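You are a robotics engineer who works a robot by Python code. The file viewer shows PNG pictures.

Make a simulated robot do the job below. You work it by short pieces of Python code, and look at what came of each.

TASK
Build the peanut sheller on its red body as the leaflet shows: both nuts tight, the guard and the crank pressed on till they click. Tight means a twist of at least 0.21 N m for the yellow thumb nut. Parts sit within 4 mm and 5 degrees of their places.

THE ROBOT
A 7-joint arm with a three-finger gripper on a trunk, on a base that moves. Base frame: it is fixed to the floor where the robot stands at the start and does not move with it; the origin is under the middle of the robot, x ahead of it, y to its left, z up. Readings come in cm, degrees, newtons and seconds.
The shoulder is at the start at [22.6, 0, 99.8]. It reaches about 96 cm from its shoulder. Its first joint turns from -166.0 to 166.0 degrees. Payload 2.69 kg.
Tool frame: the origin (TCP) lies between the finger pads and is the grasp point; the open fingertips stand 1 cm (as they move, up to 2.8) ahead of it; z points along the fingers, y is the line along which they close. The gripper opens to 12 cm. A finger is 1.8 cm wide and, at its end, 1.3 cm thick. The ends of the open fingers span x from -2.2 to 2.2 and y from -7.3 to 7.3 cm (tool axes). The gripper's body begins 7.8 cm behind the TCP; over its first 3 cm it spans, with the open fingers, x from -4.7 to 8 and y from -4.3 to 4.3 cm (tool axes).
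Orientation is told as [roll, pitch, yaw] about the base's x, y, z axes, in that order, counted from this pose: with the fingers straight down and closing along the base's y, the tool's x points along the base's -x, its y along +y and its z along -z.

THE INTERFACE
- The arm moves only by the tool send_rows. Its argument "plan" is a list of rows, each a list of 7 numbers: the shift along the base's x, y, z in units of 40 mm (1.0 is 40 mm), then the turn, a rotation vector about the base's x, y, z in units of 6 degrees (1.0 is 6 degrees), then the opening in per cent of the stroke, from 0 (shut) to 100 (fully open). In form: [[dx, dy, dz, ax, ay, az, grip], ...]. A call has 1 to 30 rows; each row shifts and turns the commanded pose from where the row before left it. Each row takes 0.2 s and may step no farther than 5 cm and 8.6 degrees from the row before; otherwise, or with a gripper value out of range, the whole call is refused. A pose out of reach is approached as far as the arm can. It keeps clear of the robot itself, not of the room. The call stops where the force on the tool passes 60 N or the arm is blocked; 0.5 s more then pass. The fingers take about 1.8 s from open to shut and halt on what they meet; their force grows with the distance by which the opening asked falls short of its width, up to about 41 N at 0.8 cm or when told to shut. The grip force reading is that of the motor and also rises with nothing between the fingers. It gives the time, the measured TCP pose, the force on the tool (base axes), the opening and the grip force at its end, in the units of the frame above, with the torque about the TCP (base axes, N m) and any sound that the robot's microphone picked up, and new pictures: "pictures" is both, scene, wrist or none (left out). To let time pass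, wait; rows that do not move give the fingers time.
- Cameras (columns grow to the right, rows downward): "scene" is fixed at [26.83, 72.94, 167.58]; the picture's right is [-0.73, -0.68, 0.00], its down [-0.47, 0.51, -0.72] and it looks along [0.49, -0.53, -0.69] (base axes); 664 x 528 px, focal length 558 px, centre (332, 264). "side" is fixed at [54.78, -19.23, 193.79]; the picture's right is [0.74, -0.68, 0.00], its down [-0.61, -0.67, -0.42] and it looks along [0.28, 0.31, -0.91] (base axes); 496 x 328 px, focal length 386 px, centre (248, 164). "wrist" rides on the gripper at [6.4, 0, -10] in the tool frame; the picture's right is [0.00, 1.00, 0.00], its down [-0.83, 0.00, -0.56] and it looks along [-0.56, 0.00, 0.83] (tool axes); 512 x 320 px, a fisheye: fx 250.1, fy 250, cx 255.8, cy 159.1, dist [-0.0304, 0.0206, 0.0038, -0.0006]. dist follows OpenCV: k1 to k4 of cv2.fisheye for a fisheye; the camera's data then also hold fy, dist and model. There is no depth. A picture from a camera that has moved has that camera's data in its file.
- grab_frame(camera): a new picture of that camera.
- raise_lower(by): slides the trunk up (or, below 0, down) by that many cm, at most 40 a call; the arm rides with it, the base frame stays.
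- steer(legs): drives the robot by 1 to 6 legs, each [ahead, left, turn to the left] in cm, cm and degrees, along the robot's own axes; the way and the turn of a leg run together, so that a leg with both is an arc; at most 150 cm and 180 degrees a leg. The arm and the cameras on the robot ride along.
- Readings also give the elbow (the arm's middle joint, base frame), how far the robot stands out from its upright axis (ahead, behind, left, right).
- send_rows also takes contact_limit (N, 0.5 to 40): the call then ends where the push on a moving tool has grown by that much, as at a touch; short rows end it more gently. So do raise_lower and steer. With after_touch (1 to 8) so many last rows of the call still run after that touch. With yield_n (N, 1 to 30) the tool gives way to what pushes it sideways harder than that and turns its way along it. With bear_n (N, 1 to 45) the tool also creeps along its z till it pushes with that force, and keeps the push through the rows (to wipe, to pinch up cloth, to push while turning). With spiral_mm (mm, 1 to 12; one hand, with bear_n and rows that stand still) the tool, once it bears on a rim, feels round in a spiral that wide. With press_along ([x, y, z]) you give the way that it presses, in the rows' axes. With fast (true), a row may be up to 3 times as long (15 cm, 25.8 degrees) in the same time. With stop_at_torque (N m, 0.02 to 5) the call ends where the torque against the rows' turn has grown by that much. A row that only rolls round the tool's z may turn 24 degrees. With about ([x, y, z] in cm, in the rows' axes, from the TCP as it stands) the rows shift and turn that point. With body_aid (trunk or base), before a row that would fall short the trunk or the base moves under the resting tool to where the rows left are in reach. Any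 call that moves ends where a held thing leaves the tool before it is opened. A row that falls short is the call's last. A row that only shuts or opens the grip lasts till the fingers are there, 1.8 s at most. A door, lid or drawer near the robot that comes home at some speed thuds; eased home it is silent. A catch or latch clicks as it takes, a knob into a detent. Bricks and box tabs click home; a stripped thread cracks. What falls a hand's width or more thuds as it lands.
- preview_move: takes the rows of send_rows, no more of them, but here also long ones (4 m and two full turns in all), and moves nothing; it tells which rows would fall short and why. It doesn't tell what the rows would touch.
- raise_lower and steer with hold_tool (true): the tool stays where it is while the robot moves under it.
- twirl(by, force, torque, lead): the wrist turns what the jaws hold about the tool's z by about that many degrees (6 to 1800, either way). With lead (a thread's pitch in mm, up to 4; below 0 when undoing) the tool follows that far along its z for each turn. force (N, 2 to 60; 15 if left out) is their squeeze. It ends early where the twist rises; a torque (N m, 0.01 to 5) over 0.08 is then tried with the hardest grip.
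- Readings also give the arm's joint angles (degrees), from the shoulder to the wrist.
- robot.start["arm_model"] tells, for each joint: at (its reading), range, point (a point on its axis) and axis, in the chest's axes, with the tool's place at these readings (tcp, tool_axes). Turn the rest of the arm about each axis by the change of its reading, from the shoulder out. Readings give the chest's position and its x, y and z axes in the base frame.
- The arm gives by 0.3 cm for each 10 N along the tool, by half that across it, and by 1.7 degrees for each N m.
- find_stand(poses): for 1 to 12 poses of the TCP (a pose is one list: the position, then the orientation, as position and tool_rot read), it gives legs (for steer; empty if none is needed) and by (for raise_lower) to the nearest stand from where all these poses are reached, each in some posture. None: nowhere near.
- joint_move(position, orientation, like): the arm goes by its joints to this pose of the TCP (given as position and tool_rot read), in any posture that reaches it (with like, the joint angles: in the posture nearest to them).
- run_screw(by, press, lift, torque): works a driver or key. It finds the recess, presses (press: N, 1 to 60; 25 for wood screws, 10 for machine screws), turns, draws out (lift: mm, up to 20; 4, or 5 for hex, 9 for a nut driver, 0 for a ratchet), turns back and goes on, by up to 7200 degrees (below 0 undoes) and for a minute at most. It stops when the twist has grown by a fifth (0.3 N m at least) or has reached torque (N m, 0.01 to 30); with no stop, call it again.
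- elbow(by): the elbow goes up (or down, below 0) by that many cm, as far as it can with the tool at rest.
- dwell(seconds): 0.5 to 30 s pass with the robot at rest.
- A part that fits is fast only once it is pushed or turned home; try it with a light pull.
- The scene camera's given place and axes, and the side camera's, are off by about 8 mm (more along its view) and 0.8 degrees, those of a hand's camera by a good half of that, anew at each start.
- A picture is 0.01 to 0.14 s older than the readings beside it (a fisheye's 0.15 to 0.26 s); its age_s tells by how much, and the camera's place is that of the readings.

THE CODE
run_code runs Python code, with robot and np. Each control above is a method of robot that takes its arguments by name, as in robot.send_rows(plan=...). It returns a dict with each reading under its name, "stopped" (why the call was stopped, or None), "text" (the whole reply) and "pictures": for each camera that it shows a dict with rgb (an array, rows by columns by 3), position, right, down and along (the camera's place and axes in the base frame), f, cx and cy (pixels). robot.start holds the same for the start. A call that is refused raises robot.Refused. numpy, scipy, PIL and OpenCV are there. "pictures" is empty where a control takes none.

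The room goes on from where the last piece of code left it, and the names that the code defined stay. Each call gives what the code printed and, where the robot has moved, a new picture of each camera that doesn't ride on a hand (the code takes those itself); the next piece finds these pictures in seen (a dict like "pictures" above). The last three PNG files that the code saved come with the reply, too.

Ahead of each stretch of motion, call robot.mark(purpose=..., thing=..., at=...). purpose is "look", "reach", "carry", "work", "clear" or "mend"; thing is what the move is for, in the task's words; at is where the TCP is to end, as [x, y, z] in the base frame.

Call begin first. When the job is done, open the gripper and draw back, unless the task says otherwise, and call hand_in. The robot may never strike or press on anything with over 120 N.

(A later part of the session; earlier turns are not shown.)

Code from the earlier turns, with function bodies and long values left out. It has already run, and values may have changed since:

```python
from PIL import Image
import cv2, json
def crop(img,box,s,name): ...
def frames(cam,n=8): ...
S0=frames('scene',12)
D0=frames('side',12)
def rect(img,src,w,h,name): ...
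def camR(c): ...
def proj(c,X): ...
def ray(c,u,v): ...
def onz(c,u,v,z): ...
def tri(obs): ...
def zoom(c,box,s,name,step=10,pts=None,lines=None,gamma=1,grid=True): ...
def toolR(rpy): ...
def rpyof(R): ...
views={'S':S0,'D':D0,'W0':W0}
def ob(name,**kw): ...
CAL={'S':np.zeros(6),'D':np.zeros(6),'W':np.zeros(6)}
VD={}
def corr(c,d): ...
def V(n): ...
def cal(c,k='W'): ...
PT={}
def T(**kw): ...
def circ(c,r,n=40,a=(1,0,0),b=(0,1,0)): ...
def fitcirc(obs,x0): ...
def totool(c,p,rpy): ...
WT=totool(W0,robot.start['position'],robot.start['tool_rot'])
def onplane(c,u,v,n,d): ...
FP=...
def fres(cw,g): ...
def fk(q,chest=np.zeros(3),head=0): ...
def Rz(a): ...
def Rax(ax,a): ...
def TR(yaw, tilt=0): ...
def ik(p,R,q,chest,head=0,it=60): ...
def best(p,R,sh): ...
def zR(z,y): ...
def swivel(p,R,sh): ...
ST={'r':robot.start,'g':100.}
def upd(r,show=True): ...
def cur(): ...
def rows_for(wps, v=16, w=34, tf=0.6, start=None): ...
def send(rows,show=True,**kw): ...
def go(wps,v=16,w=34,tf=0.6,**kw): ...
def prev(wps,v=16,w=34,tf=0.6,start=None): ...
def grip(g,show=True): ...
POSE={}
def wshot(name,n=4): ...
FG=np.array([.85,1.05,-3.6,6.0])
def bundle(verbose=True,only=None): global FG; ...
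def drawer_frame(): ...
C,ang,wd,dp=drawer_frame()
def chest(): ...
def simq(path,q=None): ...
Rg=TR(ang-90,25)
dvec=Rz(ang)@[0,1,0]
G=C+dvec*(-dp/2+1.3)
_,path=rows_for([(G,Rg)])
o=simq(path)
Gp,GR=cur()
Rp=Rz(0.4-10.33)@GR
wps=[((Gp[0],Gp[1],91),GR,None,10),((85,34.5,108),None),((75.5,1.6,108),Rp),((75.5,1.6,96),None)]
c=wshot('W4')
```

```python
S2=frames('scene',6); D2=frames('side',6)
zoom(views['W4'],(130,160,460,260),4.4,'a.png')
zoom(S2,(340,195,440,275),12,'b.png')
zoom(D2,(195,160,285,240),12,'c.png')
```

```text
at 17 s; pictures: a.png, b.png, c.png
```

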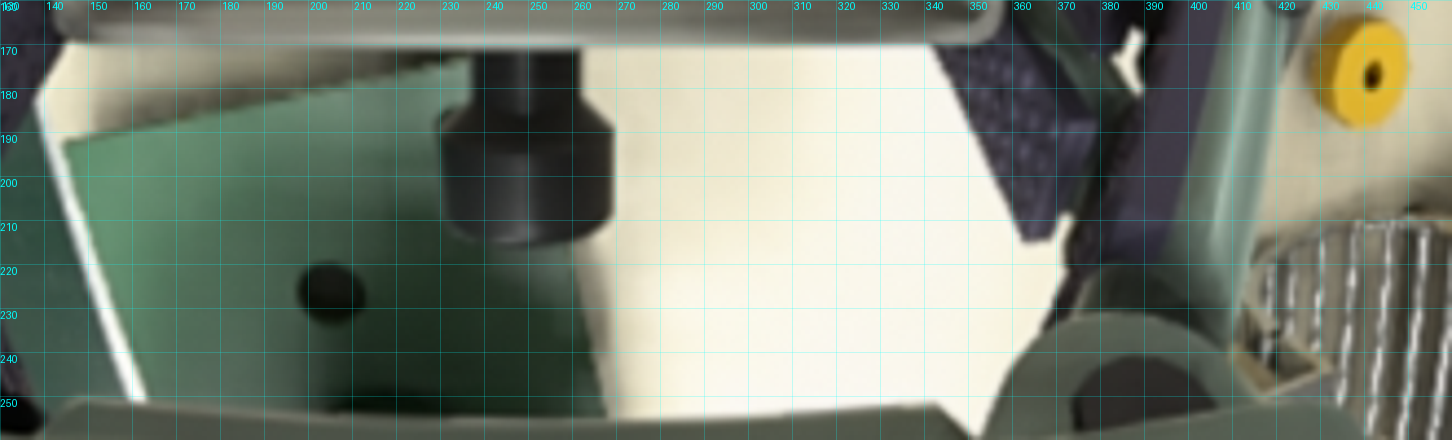

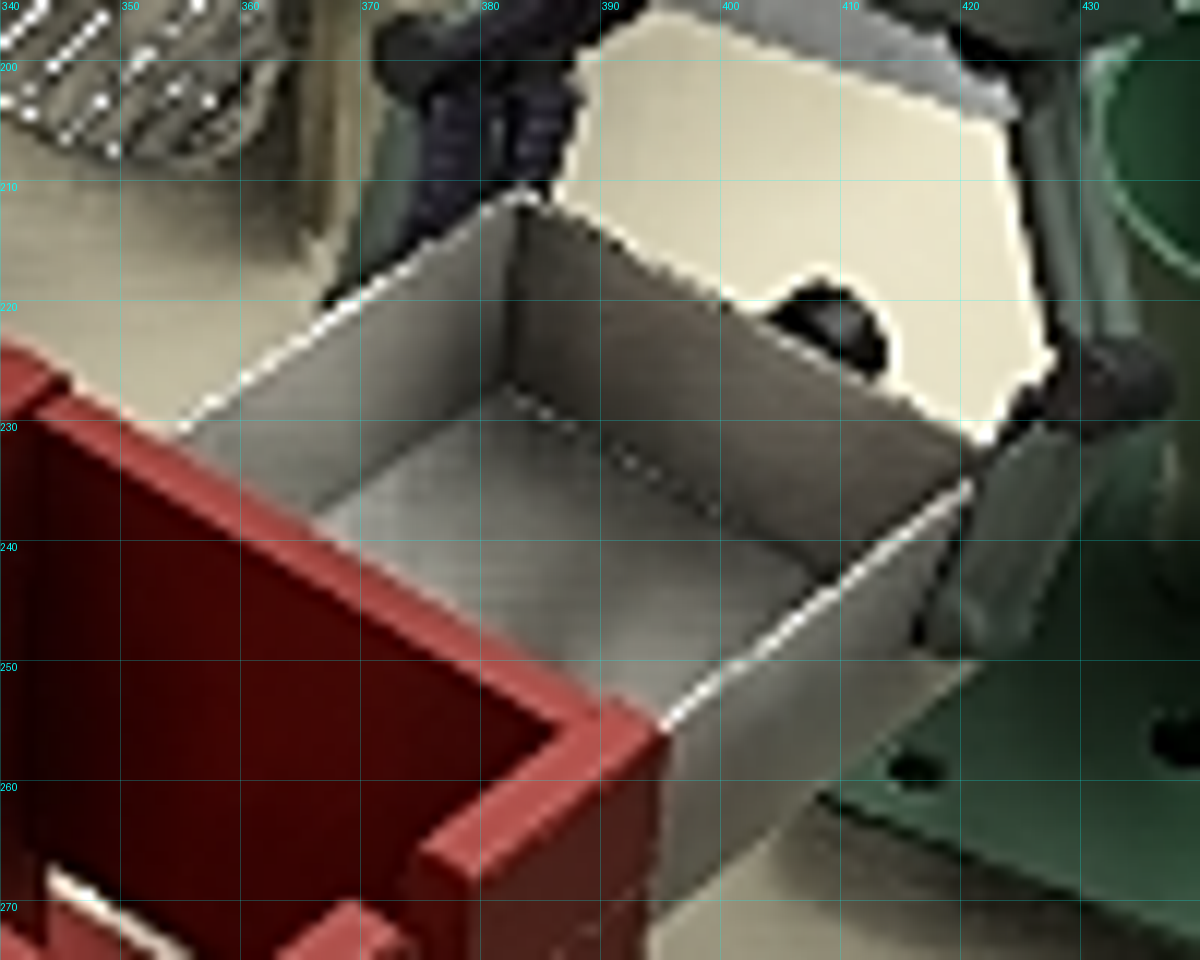

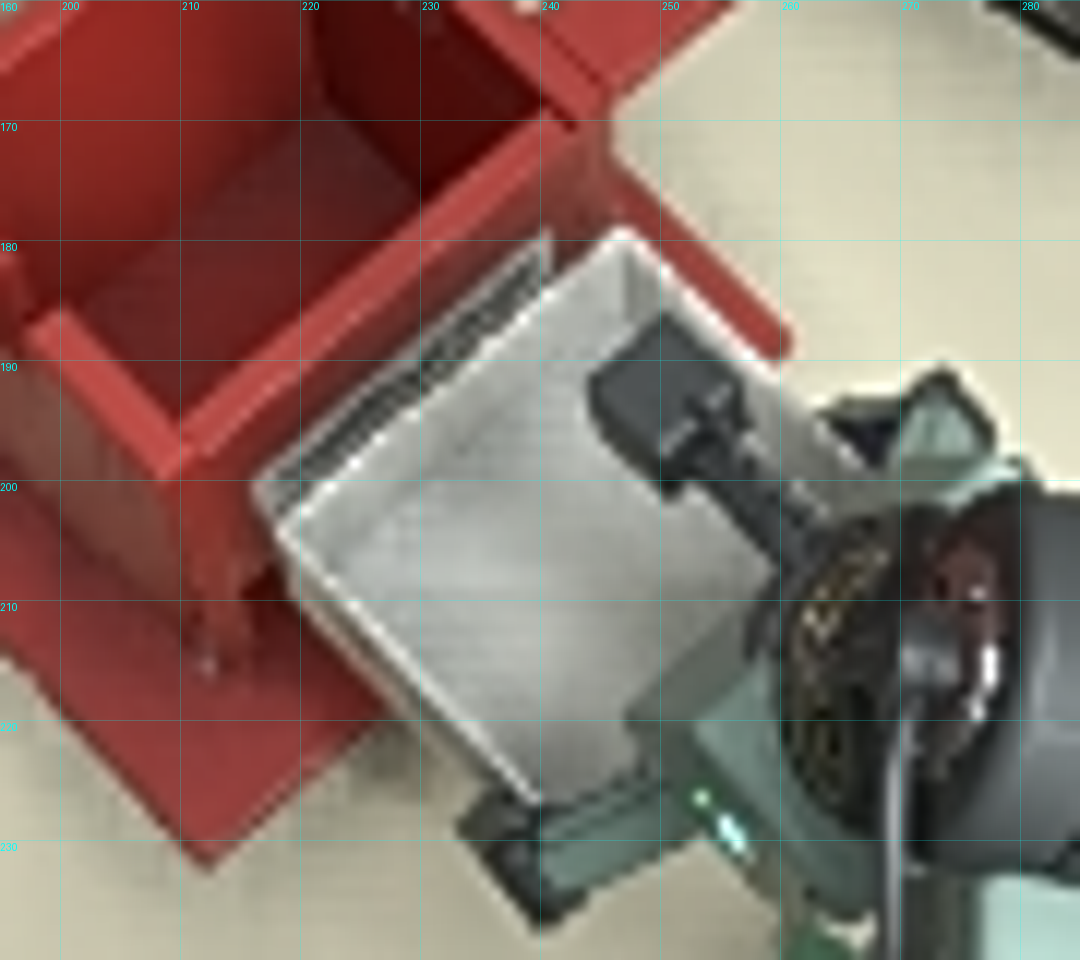

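```python
for n,p in dict(nut2=(441.8,177.3),hc=(205.2,226.6),H2=(144.3,192.3)).items(): ob(n,W4=p)
ob('Bmm',D=(212.3,232.7))
bundle(only=['Bmm','Bmp','Bpm','Bpp','studF','studN','Tmm','Tpp','Tmp','hc','nut2','H2','dr1','dr2'])
S,D=V('S'),V('D'); p,R=cur(); zt=PT['dr1'][2]+p[2]-Gp[2]
print('drawer top z',zt,[onz(D,*q,zt) for q in[(217.7,204),(247,178.6)]],[onz(S,*q,zt) for q in[(383.5,210.5),(422,233.5)]])
print('wall foot',onz(V('W1'),291.3,101.7,84.02),onz(D,243.8,190.2,84.02),onz(D,215.8,214,84.02),onz(V('W0'),342,179,84.02))
print('opening top',onplane(D,215,209.7,[0,1,0],11.9),onplane(V('W0'),349.3,196,[0,1,0],11.9),onplane(D,243.2,185,[0,1,0],11.9))
print('top inner',[onz(V('W1'),*q,99.45) for q in[(314,56.3),(356,58.7),(367.3,60.7),(367.3,51),(356,50),(341.7,145.3),(341,152.7),(305,152.7)]])
```

```text
{'S': array([-0.346,  0.687, -1.333,  0.205, -0.325, -0.939]), 'D': array([ 0.035, -0.104, -0.275, -0.243, -0.296,  0.016]), 'W': array([ 0.457,  0.605, -0.458, -0.181,  0.041,  0.348])} [ 0.836  0.86  -3.829  6.005] camera in tool [  6.134   0.219 -10.647] rms 0.7
Bmm [65.57  8.81 84.  ] {'W0': [0.8, 0.5]}
Bmp [65.43 25.64 84.04] {'W1': [-1.1, 0.0]}
Bpm [85.42  9.09 84.01] {}
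Tpp [81.95 22.97 99.46] {}
Tmm [68.87 11.9  99.46] {'S': [-0.5, -1.1]}
Tmp [68.7  22.69 99.48] {}
studF [ 84.85  13.52 102.09] {'W1': [0.1, 1.0]}
studN [ 65.92  21.23 102.1 ] {'W0': [-0.9, 0.1]}
nut2 [99.01 -2.88 84.51] {}
H2 [64.2  -4.49 84.45] {}
hc [70.91 -8.03 84.46] {}
dr1 [93.01 41.67 87.62] {}
dr2 [82.85 39.84 87.62] {}
Bpp [85.38 25.78 84.01] {}
drawer top z 96.88325587346354 [array([70.33 , 10.295, 96.883]), array([80.893, 10.417, 96.883])] [array([80.813,  0.66 , 96.883]), array([70.689,  1.003, 96.883])]
wall foot [81.118 12.205 84.02 ] [81.077 12.196 84.02 ] [69.959 12.233 84.02 ] [81.255 12.174 84.02 ]
opening top [69.914 11.9   89.075] [80.76  11.9   89.663] [80.686 11.9   89.623]
top inner [array([69.992, 11.928, 99.45 ]), array([69.817, 16.704, 99.45 ]), array([69.881, 18.113, 99.45 ]), array([68.773, 17.957, 99.45 ]), array([68.835, 16.583, 99.45 ]), array([80.841, 16.677, 99.45 ]), array([81.945, 16.794, 99.45 ]), array([81.972, 12.002, 99.45 ])]
at 17 s; pictures: none, as the robot has not moved
```

```python
Rp=TR(-89.6,25.1)
robot.mark(purpose='carry',thing='drawer',at=[75.3,8.6,87.7])
go([((75.34,1.8,87.95),Rp),((75.34,2.6,87.95),Rp)],v=10)
r=go([((75.30,8.0,87.9),Rp),((75.30,8.6,87.65),Rp)],v=6,tf=0.3,contact_limit=5)
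c=wshot('W5'); zoom(c,(0,0,512,320),2.8,'a.png',step=20,pts=list(PT.values()),grid=False)
```

```text
t 18.6 stop None p [75.23, 2.68, 87.94] rot [-0.1, 25.2, -89.8] F [0.2, -0.3, -1.5] M [-0.07, 0.0, 0.02] open 10.6 ff 40.6 q [84.1, 86.6, -79.0, 118.5, -67.0, 86.8, -54.3] elb [44.42, -24.3, 101.98] chz 103.46 {"joints allow a turn about the tool's z of": [150.0, -120.0]}
t 21.6 stop stopped in row 7: the force on the tool changed by as much as was asked; the commanded pose now lies on the row's line, as far along as the tool got p [75.38, 7.57, 87.99] rot [-0.2, 25.2, -89.7] F [-0.2, 0.4, -0.2] M [0.03, 0.05, -0.01] open 10.6 ff 41.3 q [79.7, 87.3, -79.4, 122.0, -68.0, 83.4, -47.2] elb [46.74, -23.61, 102.59] chz 103.46 {"joints allow a turn about the tool's z of": [150.0, -130.0], 'stopped in row 7': "the force on the tool changed by as much as was asked; the commanded pose now lies on the row's line, as far along as the tool got"}
at 22 s; pictures: scene, side, a.png
```

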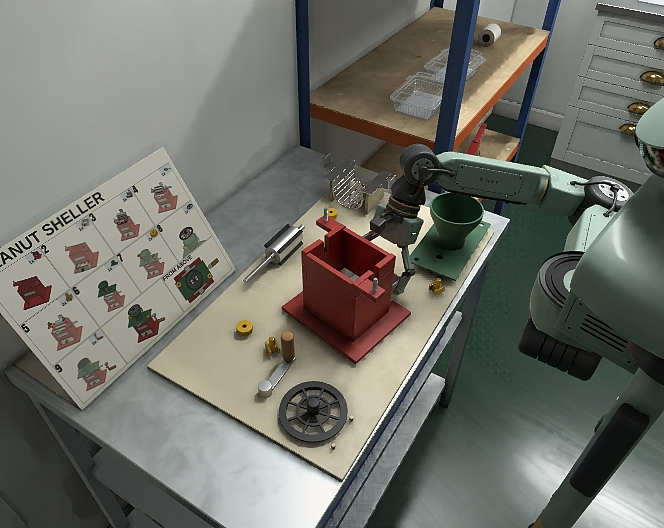

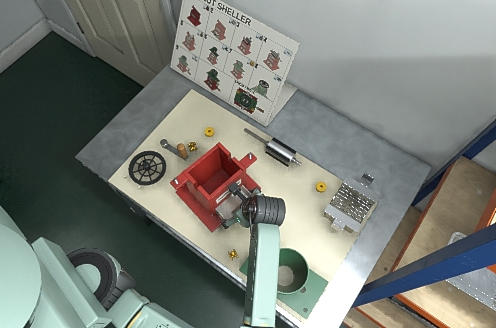

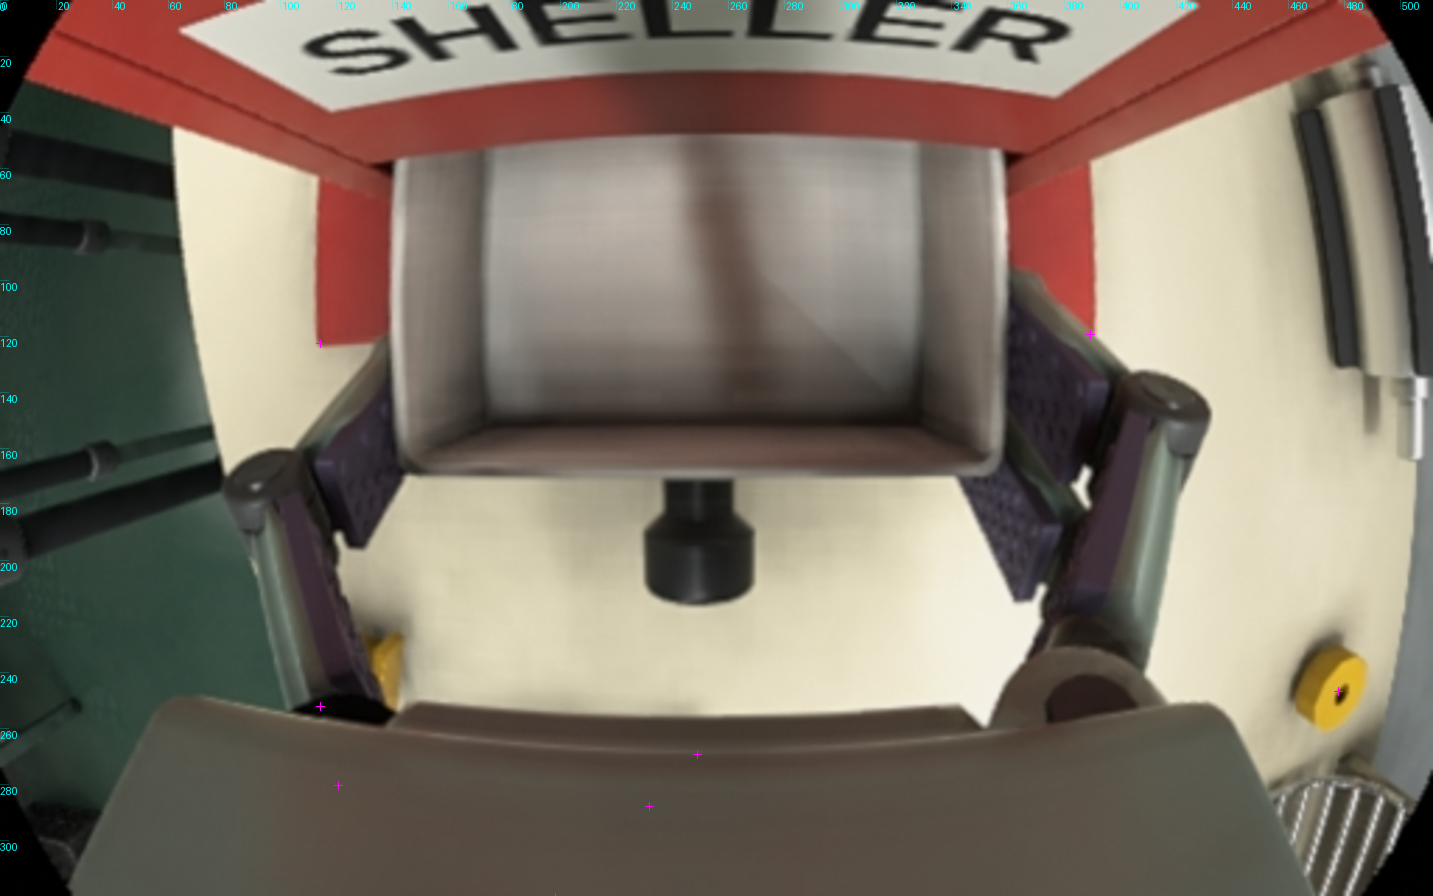

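```python
S3=frames('scene',6); D3=frames('side',6)
zoom(S3,(345,190,435,305),10,'a.png',gamma=0.7)
zoom(D3,(195,155,275,240),12,'b.png')
p,R=POSE['W1']; S=V('S')
# camera housing corners in the tool frame from the earlier side-on view
c=totool(S,p,rpyof(R))
for q in[(447.5,118),(457,130),(471.5,117.5),(454,111.5),(462,105.5)]: print(q,onplane(c,*q,[0,1,0],1.4),onplane(c,*q,[0,1,0],-1.4))
p,R=POSE['W4']; c=totool(V('D'),p,rpyof(R))
for q in[(244,191.5),(250.3,186),(256.5,192),(250.5,198.5)]: print(q,onplane(c,*q,[0,0,1],-11),onplane(c,*q,[0,0,1],-12.5))
d=np.abs(S3['rgb'].astype(int)-S0['rgb']).max(2); Image.fromarray(np.clip(d*3,0,255).astype(np.uint8)).crop((270,190,470,380)).resize((800,760)).save('c.png')
```

```text
(447.5, 118) [  5.797   1.4   -11.448] [ 4.151 -1.4   -9.704]
(457, 130) [  7.751   1.4   -10.204] [ 6.186 -1.4   -8.408]
(471.5, 117.5) [  9.725   1.4   -13.043] [  8.242  -1.4   -11.365]
(454, 111.5) [  6.706   1.4   -12.864] [  5.098  -1.4   -11.178]
(462, 105.5) [  7.842   1.4   -14.248] [  6.281  -1.4   -12.62 ]
(244, 191.5) [  8.521  -0.677 -11.   ] [  8.776  -1.03  -12.5  ]
(250.3, 186) [  8.522   1.33  -11.   ] [  8.776   0.942 -12.5  ]
(256.5, 192) [  6.476   1.596 -11.   ] [  6.766   1.204 -12.5  ]
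(250.5, 198.5) [  6.264  -0.513 -11.   ] [  6.557  -0.869 -12.5  ]
at 22 s; pictures: a.png, b.png, c.png
```

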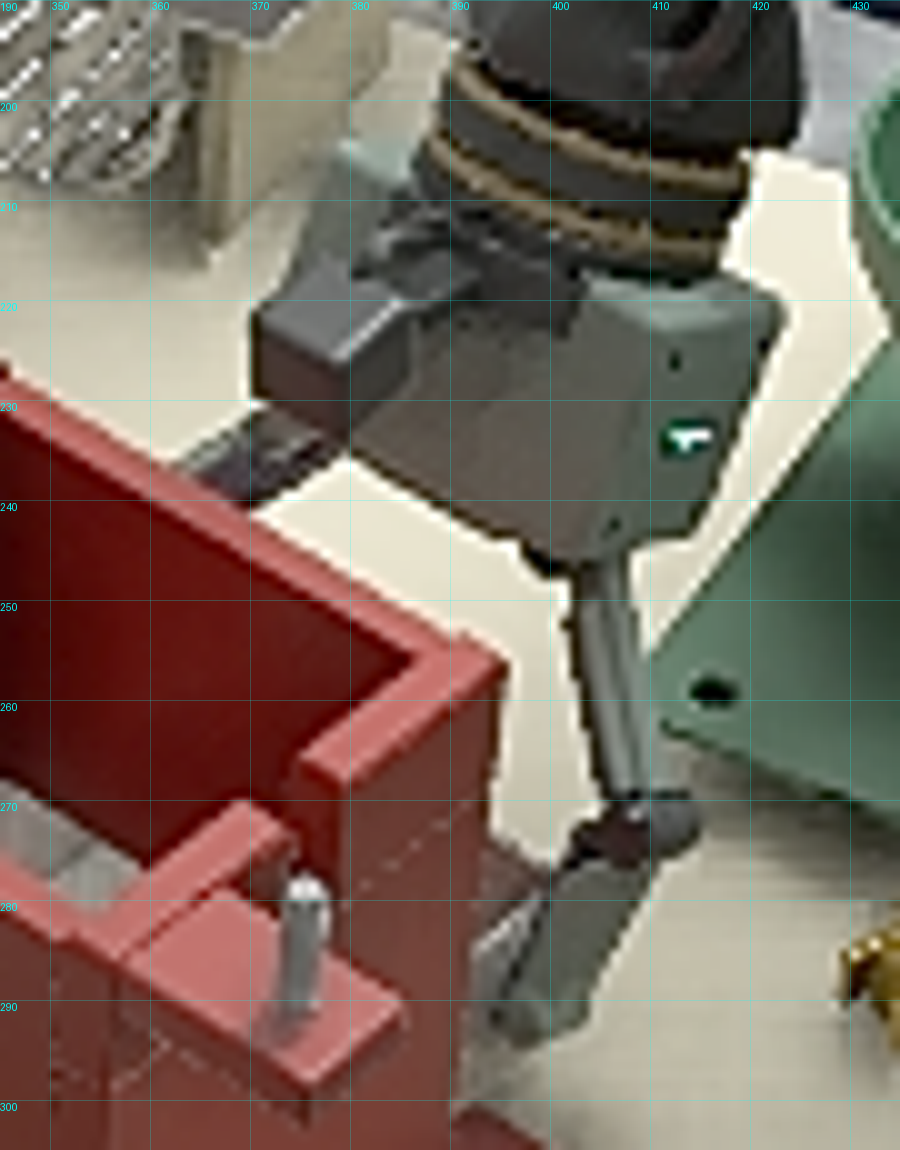

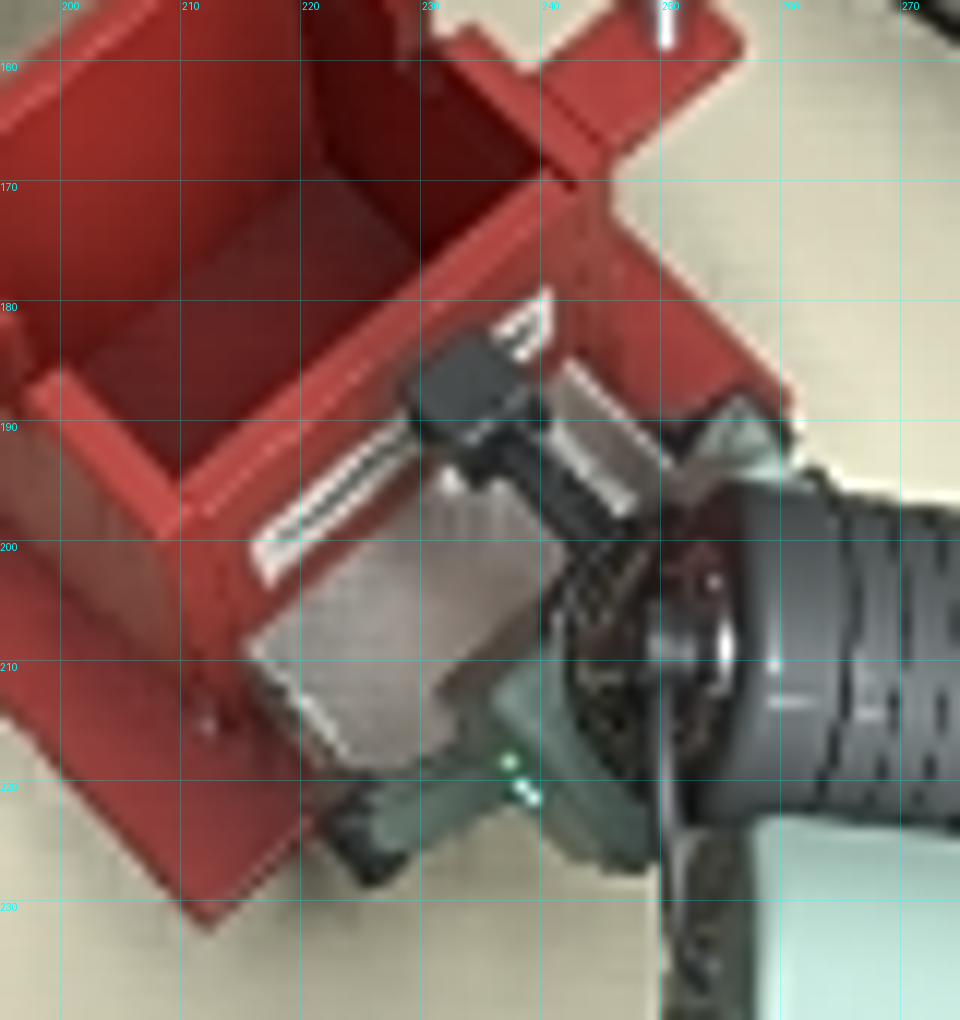

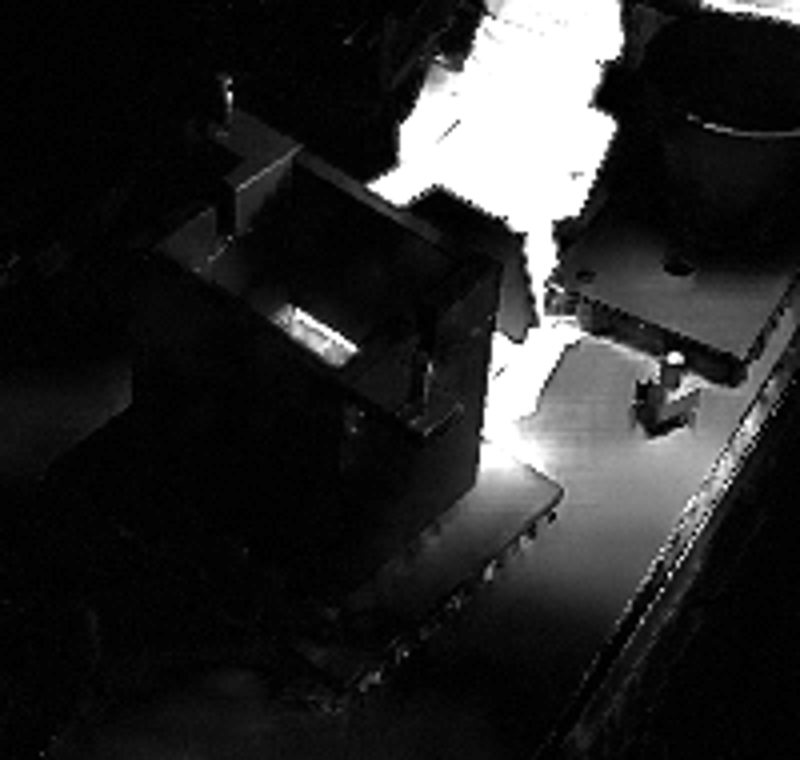

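```python
robot.mark(purpose='work',thing='drawer',at=[75.2,9.2,88.1])
grip(100)
go([((75.25,2.9,88.1),Rp,100)],v=9,tf=0.4)
grip(24)
c=wshot('W6'); zoom(c,(0,0,512,320),2.8,'a.png',step=20,pts=list(PT.values()),grid=False)
```

```text
t 22.4 stop None p [75.38, 7.57, 87.99] rot [0.2, 24.9, -89.6] F [-1.2, 0.1, 1.1] M [-0.01, -0.01, -0.02] open 12.0 ff 0.0 q [79.7, 87.5, -79.4, 122.3, -68.4, 83.2, -47.0] elb [47.01, -23.79, 102.71] chz 103.46 {'mean force': [0.36, 0.18, -0.19], "joints allow a turn about the tool's z of": [150.0, -130.0]}
t 23.8 stop None p [75.17, 2.96, 88.14] rot [-0.2, 25.3, -89.7] F [-0.7, 0.1, 0.1] M [0.02, -0.03, -0.01] open 12.0 ff 0.0 q [84.0, 86.7, -78.8, 118.8, -66.8, 86.8, -54.0] elb [44.48, -24.53, 102.27] chz 103.46 {"joints allow a turn about the tool's z of": [140.0, -120.0]}
t 25.3 stop None p [75.16, 2.95, 88.15] rot [-0.2, 25.3, -89.7] F [0.4, 0.5, 0.1] M [0.0, 0.02, 0.02] open 2.85 ff 0.1 q [84.0, 86.7, -78.8, 118.9, -66.8, 86.8, -54.0] elb [44.33, -24.26, 101.89] chz 103.46 {'mean force': [-0.08, -0.05, 0.13], "joints allow a turn about the tool's z of": [140.0, -120.0]}
at 25 s; pictures: scene, side, a.png
```

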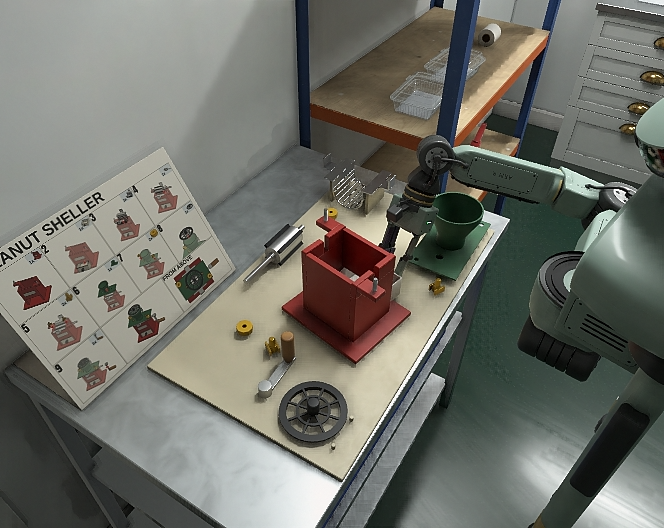

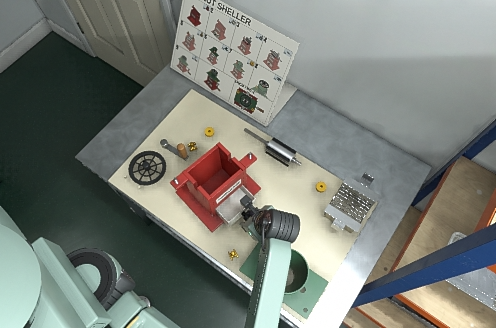

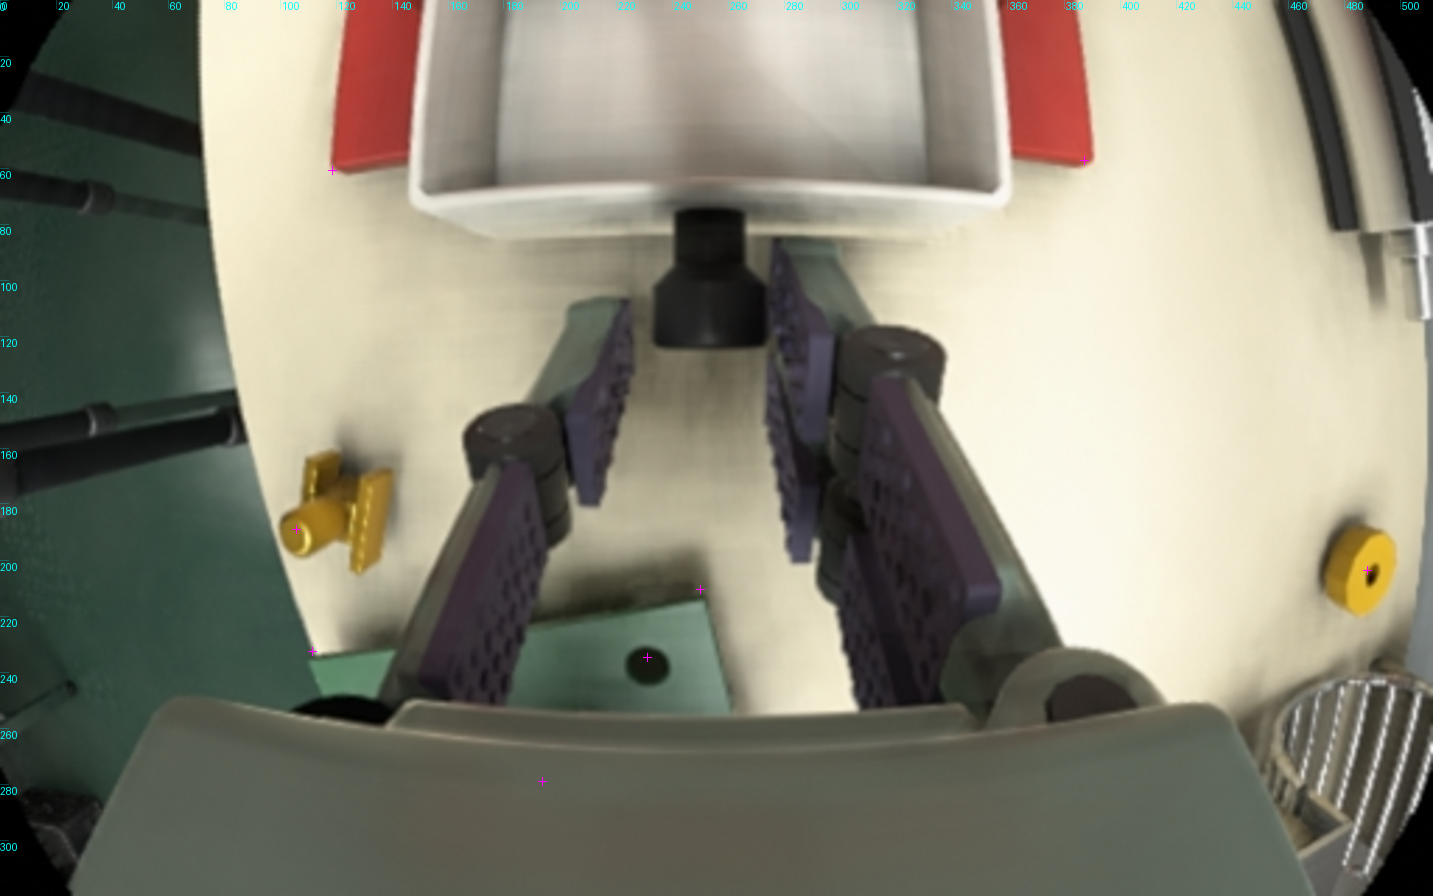

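```python
S4=frames('scene',8)
box=(400,185,500,300)
a=Image.fromarray(S0['rgb']).crop(box).resize((700,805),Image.BICUBIC); b=Image.fromarray(S4['rgb']).crop(box).resize((700,805),Image.BICUBIC)
im=Image.new('RGB',(1400,805)); im.paste(a,(0,0)); im.paste(b,(700,0)); im.save('a.png')
def shift(A,B,box):
    g=lambda c:cv2.GaussianBlur(cv2.cvtColor(c['rgb'],cv2.COLOR_RGB2GRAY).astype(np.float32),(0,0),0.7)[box[1]:box[3],box[0]:box[2]]
    w=np.eye(2,3,dtype=np.float32)
    try: cc,w=cv2.findTransformECC(g(A),g(B),w,cv2.MOTION_TRANSLATION,(3,100,1e-5),None,1); return np.round(w[:,2],2),round(cc,3)
    except Exception as e: return None
for n,bx in dict(H2=(445,270,465,286),hb=(474,219,494,232),hc=(432,251,448,263),rim=(455,205,488,228),plate=(345,350,368,368),stud=(366,276,388,302)).items(): print(n,shift(S0,S4,bx))
zoom(views['W6'],(90,40,300,255),6,'b.png')
zoom(views['W6'],(260,40,512,260),5.5,'c.png')
```

```text
H2 (array([-0.37, -0.69], dtype=float32), 0.945)
hb (array([-0.05, -0.02], dtype=float32), 0.998)
hc (array([-0.23,  0.05], dtype=float32), 0.906)
rim (array([-0.01,  0.01], dtype=float32), 0.996)
plate (array([-0.12,  0.06], dtype=float32), 0.997)
stud (array([0.02, 0.05], dtype=float32), 0.988)
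at 25 s; pictures: a.png, b.png, c.png
```

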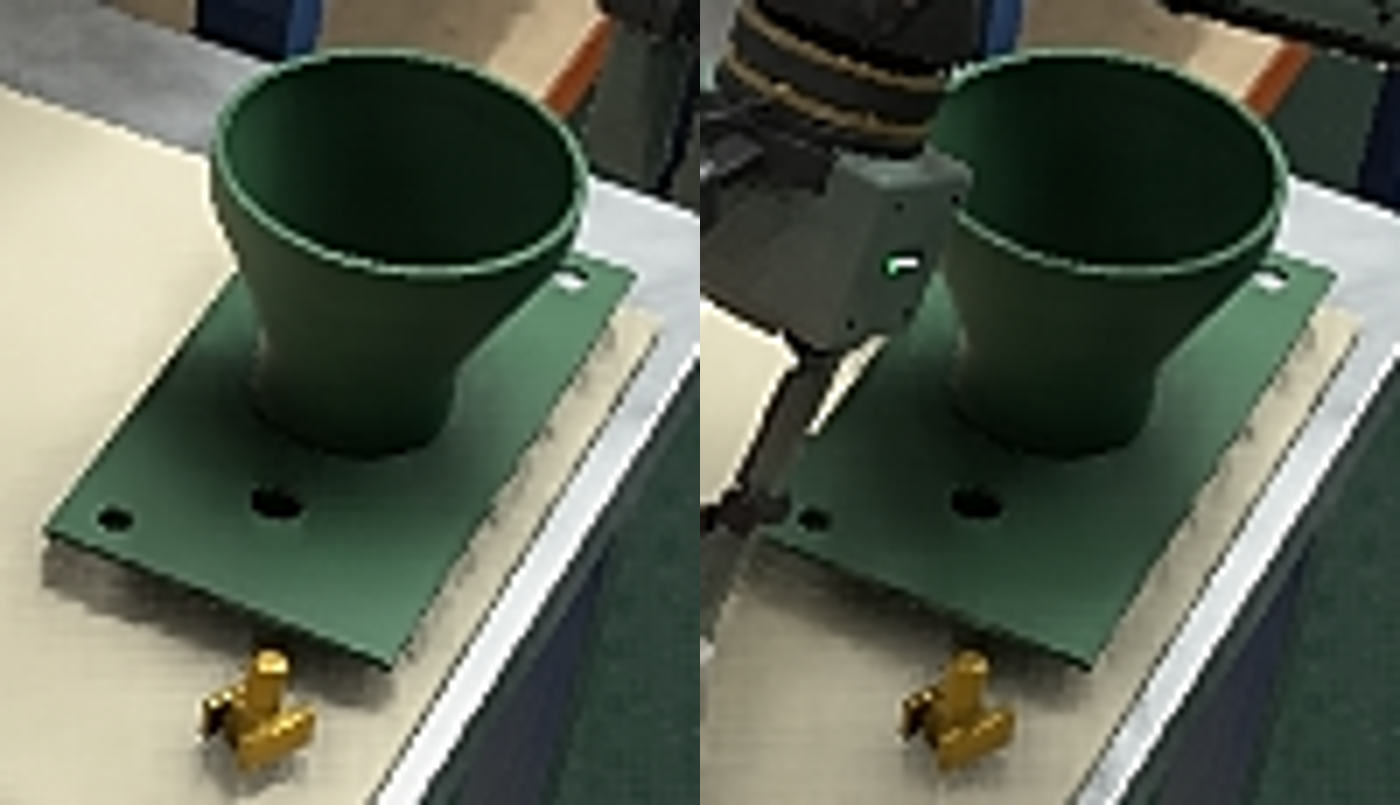

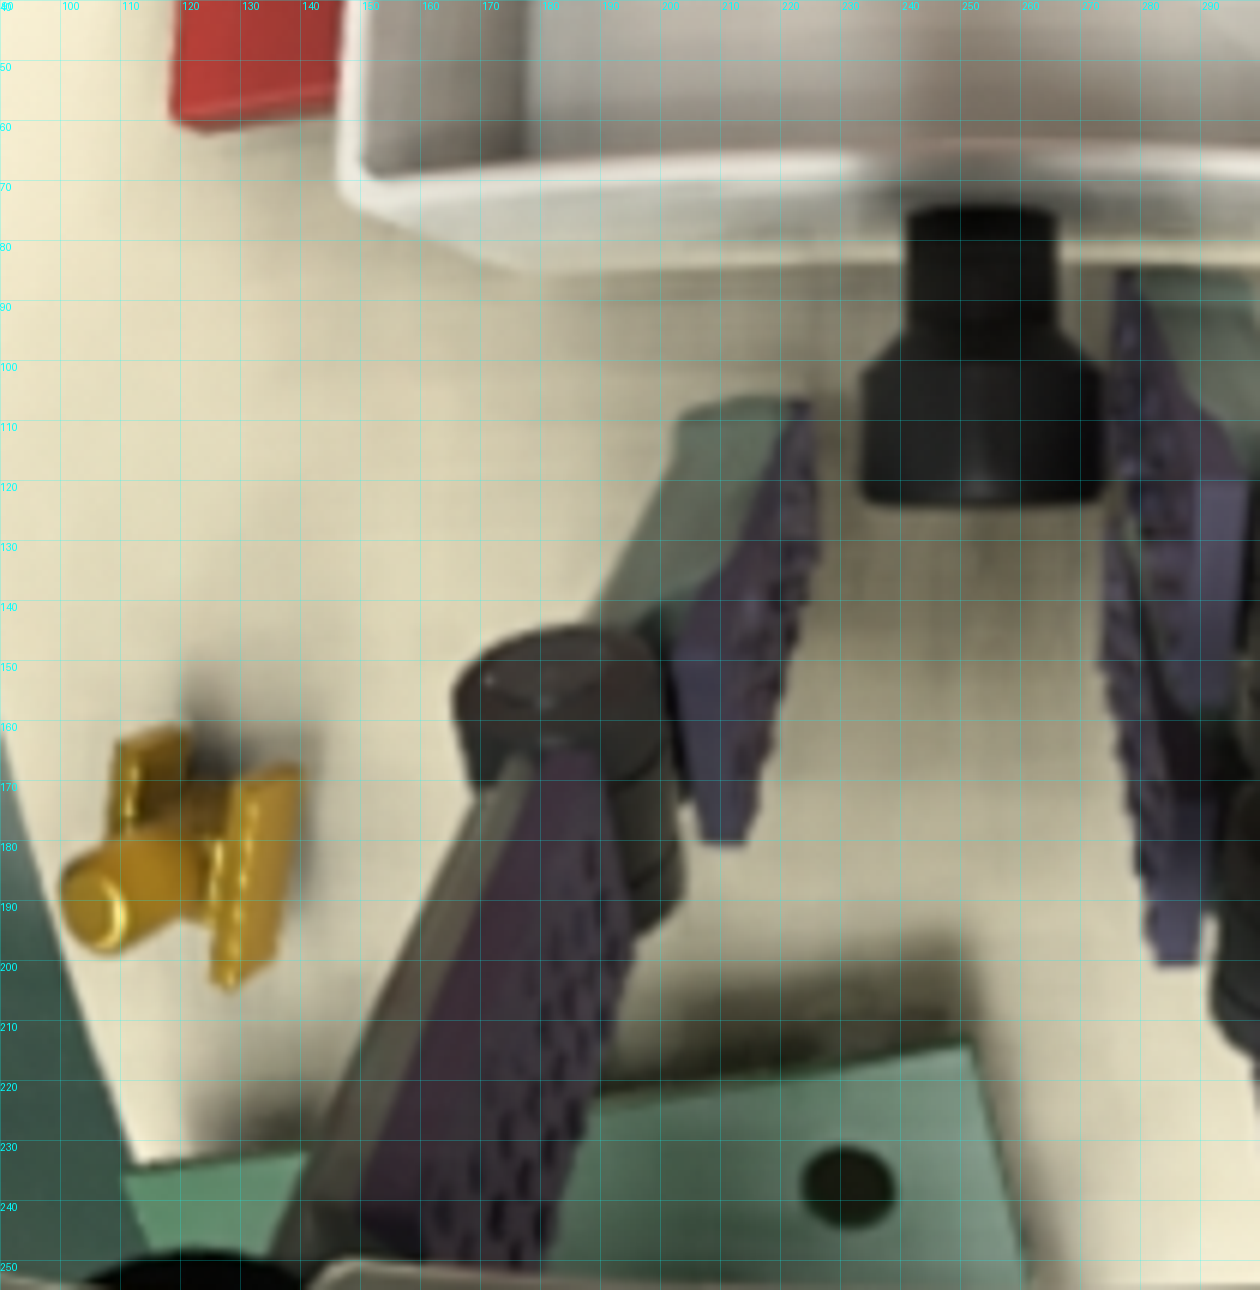

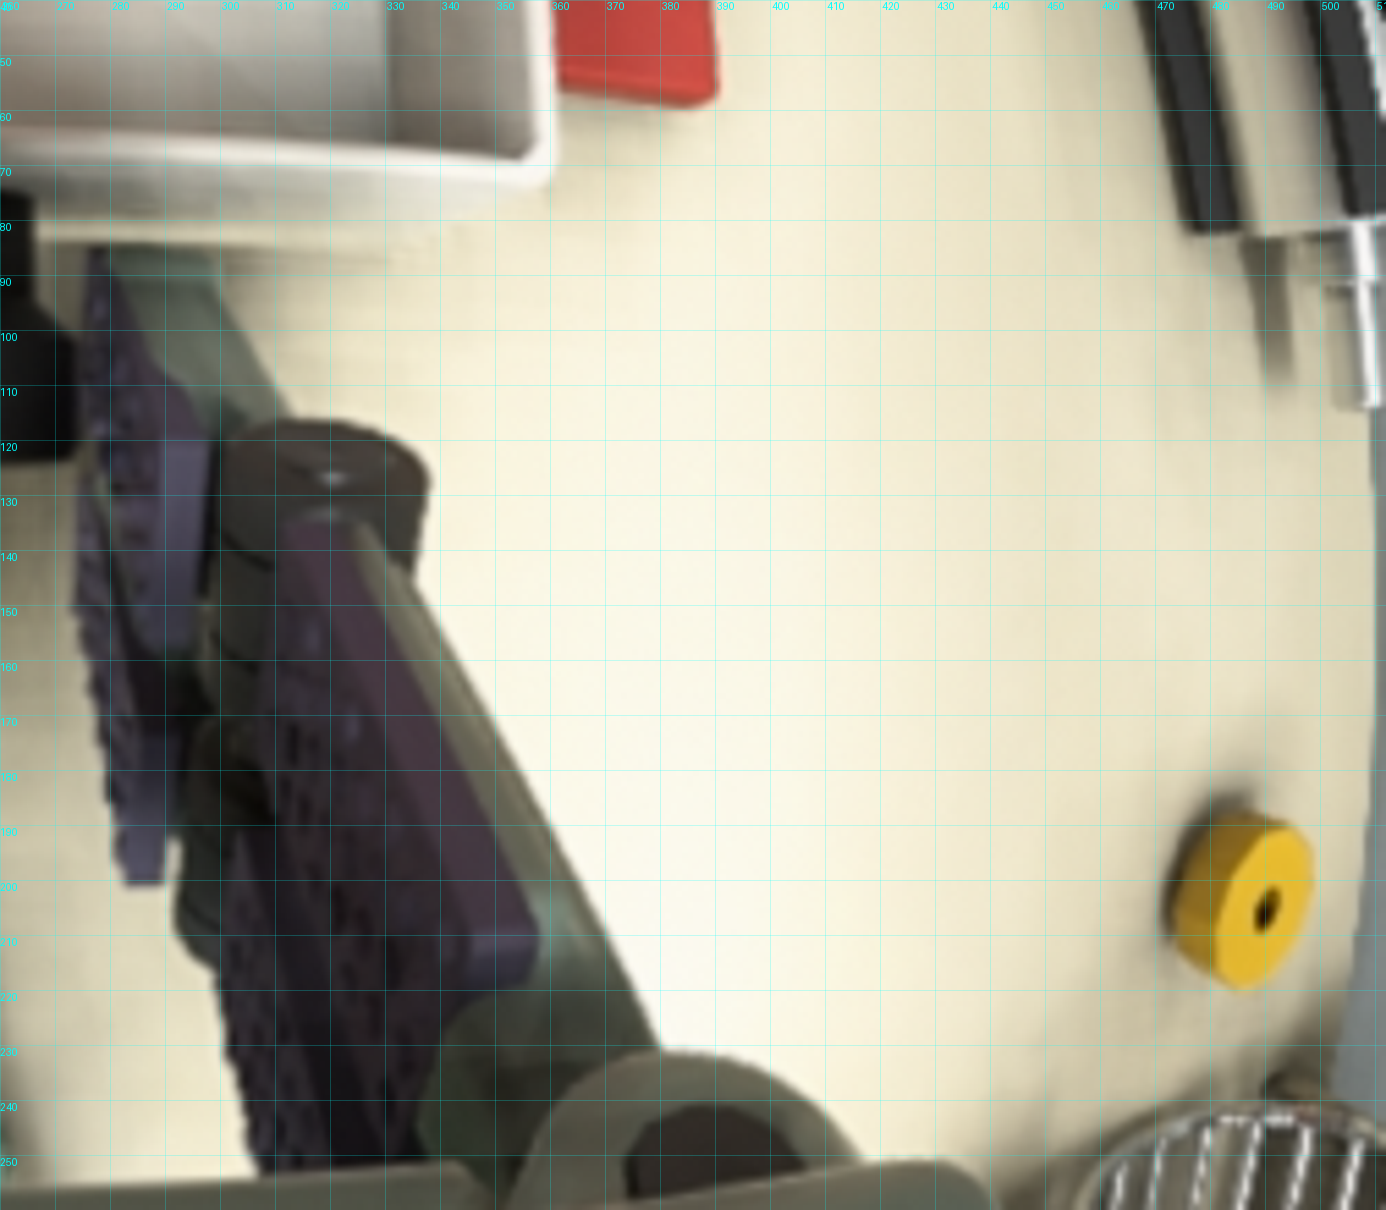

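```python
for n,p in dict(nut2=(490.3,205.3),ha=(231.2,237.8),H1=(251.7,214.2),H2=(110.3,236),cap2=(105.5,191.7),Bmm=(118,60),Bpm=(390.5,56.3)).items(): ob(n,W6=p)
ob('Bmm',W5=(113.3,123.5)); ob('nut2',W5=(479,248))
FP2=[((1,0,-1,1),(225,106.5)),((-1,0,-1,1),(226.5,132)),((1,1.3,1,1),(276,85)),((-1,-1.3,1,1),(272.5,150.5)),((-1,0,-1,0),(214,181)),((-1,-1.3,1,0),(282.5,201)),((1,1.3,1,0),(289,120))]
def fres(cw,g):
    c=corr(WT,cw)
    X=[[s*g[0]+o,y*g[3],g[1] if t else g[2]] for (s,o,y,t),p in FP]
    X2=[[s*g[0]+o,y*1.43,(g[1] if t else g[2])+1.8] for (s,o,y,t),p in FP2]
    return np.r_[((proj(c,X)-np.array([p for _,p in FP]))/1.0).ravel(),((proj(c,X2)-np.array([p for _,p in FP2]))/1.2).ravel(),(g[0]-.87)/.05,(g[1]-1)/.15,(g[3]-6)/.05]
bundle(only=['Bmm','Bmp','Bpm','Bpp','studF','studN','Tmm','Tpp','Tmp','hc','ha','nut2','nut1','H1','H2','dr1','dr2','cap2','mat']); print(fres(CAL['W'],FG)); print(VD)
robot.mark(purpose='work',thing='drawer',at=[75.25,9.4,88.15])
r=go([((75.27,10.0,88.15),TR(-89.6,32))],v=6,tf=0.2,contact_limit=7)
c=wshot('W7'); zoom(c,(0,0,512,320),2.8,'a.png',step=20,pts=list(PT.values()),grid=False)
```

```text
{'S': array([-0.355,  0.938, -1.294,  0.362, -0.329, -1.003]), 'D': array([ 0.087, -0.023, -0.116, -0.196, -0.304, -0.054]), 'W': array([ 0.45 ,  0.546, -0.347, -0.31 ,  0.051,  0.296])} [ 0.828  0.894 -3.754  5.976] camera in tool [  6.121   0.212 -10.523] rms 0.73
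Bmm [65.63  8.79 84.06] {'W0': [1.0, 0.5]}
Bmp [65.5  25.6  84.07] {}
Bpm [85.51  9.14 84.06] {}
Tpp [82.   22.94 99.42] {}
Tmm [68.92 11.86 99.42] {'S': [-0.5, -1.0]}
Tmp [68.75 22.64 99.44] {}
studF [ 84.9   13.5  102.04] {'S': [0.3, 0.9], 'W1': [0.1, 1.1]}
studN [ 65.97  21.18 102.05] {'W0': [-1.1, 0.2], 'W1': [0.7, -0.6]}
nut1 [86.46 34.59 84.56] {}
nut2 [99.03 -2.9  84.56] {}
H1 [75.48 -2.05 84.63] {}
H2 [64.27 -4.52 84.63] {'W4': [-1.3, 0.4], 'W6': [0.3, -0.9]}
ha [74.08 -3.86 84.64] {}
hc [70.97 -7.99 84.63] {}
dr1 [92.99 41.65 87.6 ] {}
dr2 [82.87 39.82 87.6 ] {}
mat [52.33 43.38 82.82] {}
cap2 [65.91 -0.25 86.57] {}
Bpp [85.4  25.81 84.06] {}
[-0.21  -1.119 -0.716 -1.694  1.501 -0.82   1.904 -0.077  0.787  0.334  1.22  -0.684  1.613  0.402 -0.186  0.564 -0.598 -0.846 -2.597  0.988 -0.337
  2.386  0.369 -0.273  0.372 -0.196  0.478 -0.606  1.183 -0.392  2.933 -0.147 -1.948  0.74  -2.093 -0.19  -0.836 -0.705 -0.476]
{'W0': array([ 0.037,  0.067,  0.07 , -0.129,  0.135,  0.027]), 'W1': array([-0.013,  0.013, -0.017, -0.038, -0.027, -0.024]), 'W2': array([-0.003, -0.029, -0.011,  0.059, -0.016,  0.016]), 'W3': array([-0.001,  0.064,  0.002, -0.041,  0.002, -0.03 ]), 'W4': array([-0.011,  0.027, -0.021, -0.052, -0.015,  0.006]), 'W5': array([ 0.01 , -0.013,  0.006,  0.013,  0.013,  0.01 ]), 'W6': array([-0.01 , -0.034,  0.052,  0.038, -0.012,  0.002])}
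t 28.6 stop stopped in row 7: the force on the tool changed by as much as was asked; the commanded pose now lies on the row's line, as far along as the tool got p [75.23, 8.85, 88.08] rot [0.0, 31.1, -89.7] F [-0.6, -3.1, -1.5] M [-0.06, 0.01, -0.01] open 2.85 ff 0.0 q [80.5, 84.1, -79.1, 121.9, -66.0, 81.8, -48.5] elb [46.29, -23.72, 100.6] chz 103.45 {"joints allow a turn about the tool's z of": [150.0, -130.0], 'stopped in row 7': "the force on the tool changed by as much as was asked; the commanded pose now lies on the row's line, as far along as the tool got"}
at 29 s; pictures: scene, side, a.png
```

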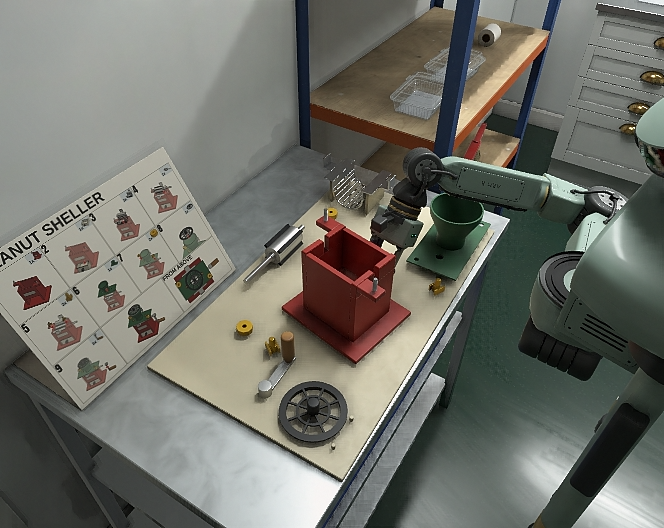

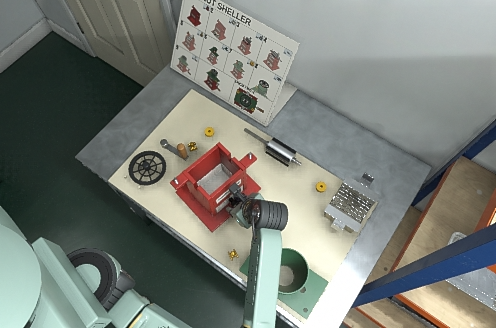

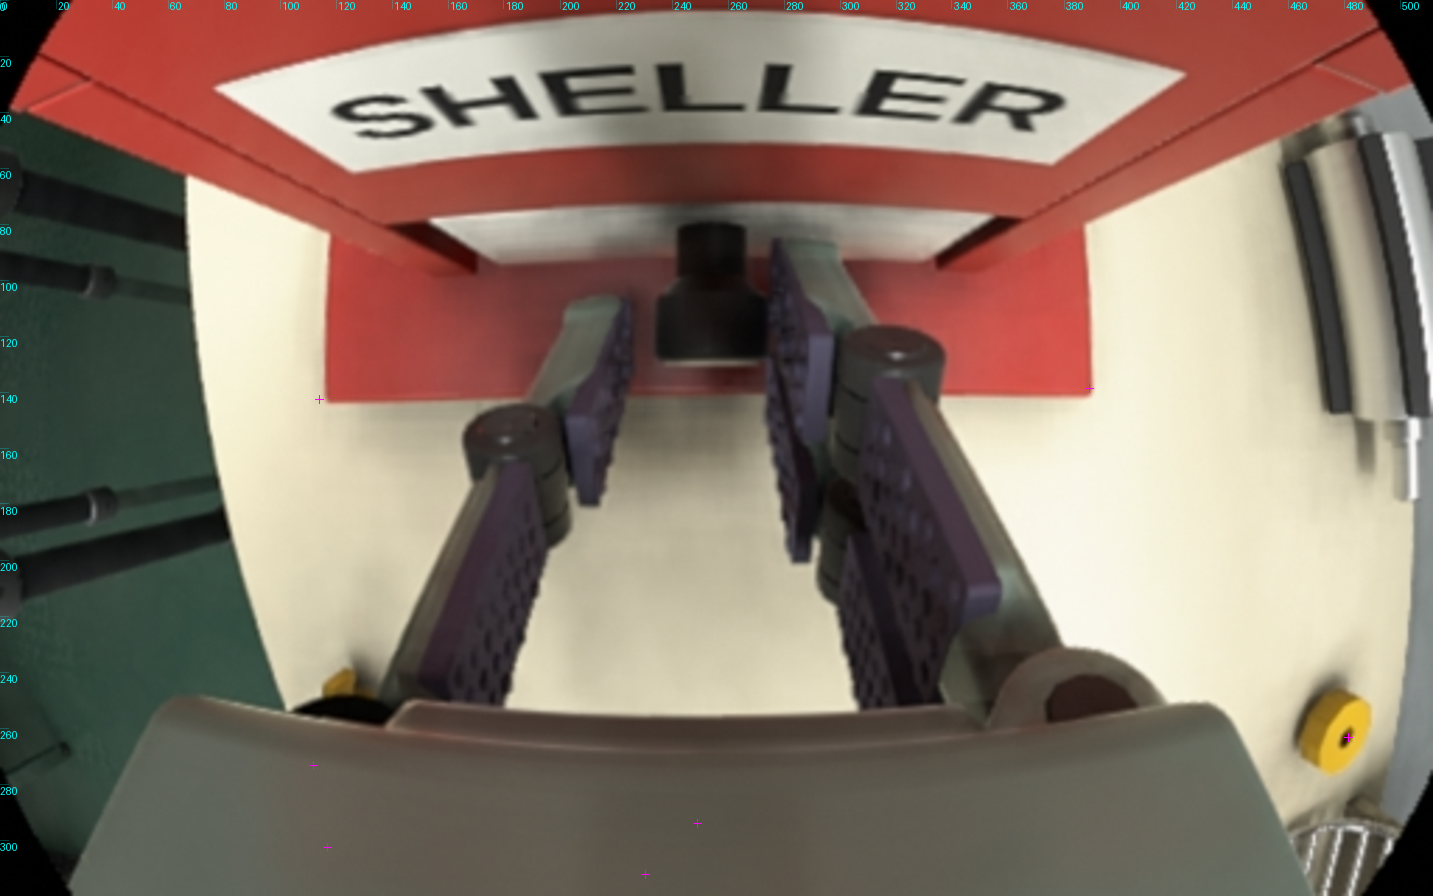

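```python
c=V('W7')
print([onz(c,*q,84.06) for q in[(178,94.5),(333,93.5),(170,97.5),(335,96.5),(116.5,143.5),(390.3,141.5)]])
D5=frames('side',8); S5=frames('scene',8)
zoom(D5,(185,135,250,205),14,'a.png',gamma=0.8)
zoom(D0,(315,165,390,240),14,'b.png')
zoom(S0,(315,145,400,222),14,'c.png',gamma=0.8)
print(shift(S0,S5,(345,350,368,368)),shift(S0,S5,(366,276,388,302)))
```

```text
[array([70.663, 11.984, 84.06 ]), array([81.126, 12.102, 84.06 ]), array([70.087, 11.805, 84.06 ]), array([81.264, 11.901, 84.06 ]), array([65.842,  8.732, 84.06 ]), array([85.613,  8.948, 84.06 ])]
(array([-0.11,  0.05], dtype=float32), 0.996) (array([0.02, 0.06], dtype=float32), 0.986)
at 29 s; pictures: a.png, b.png, c.png
```

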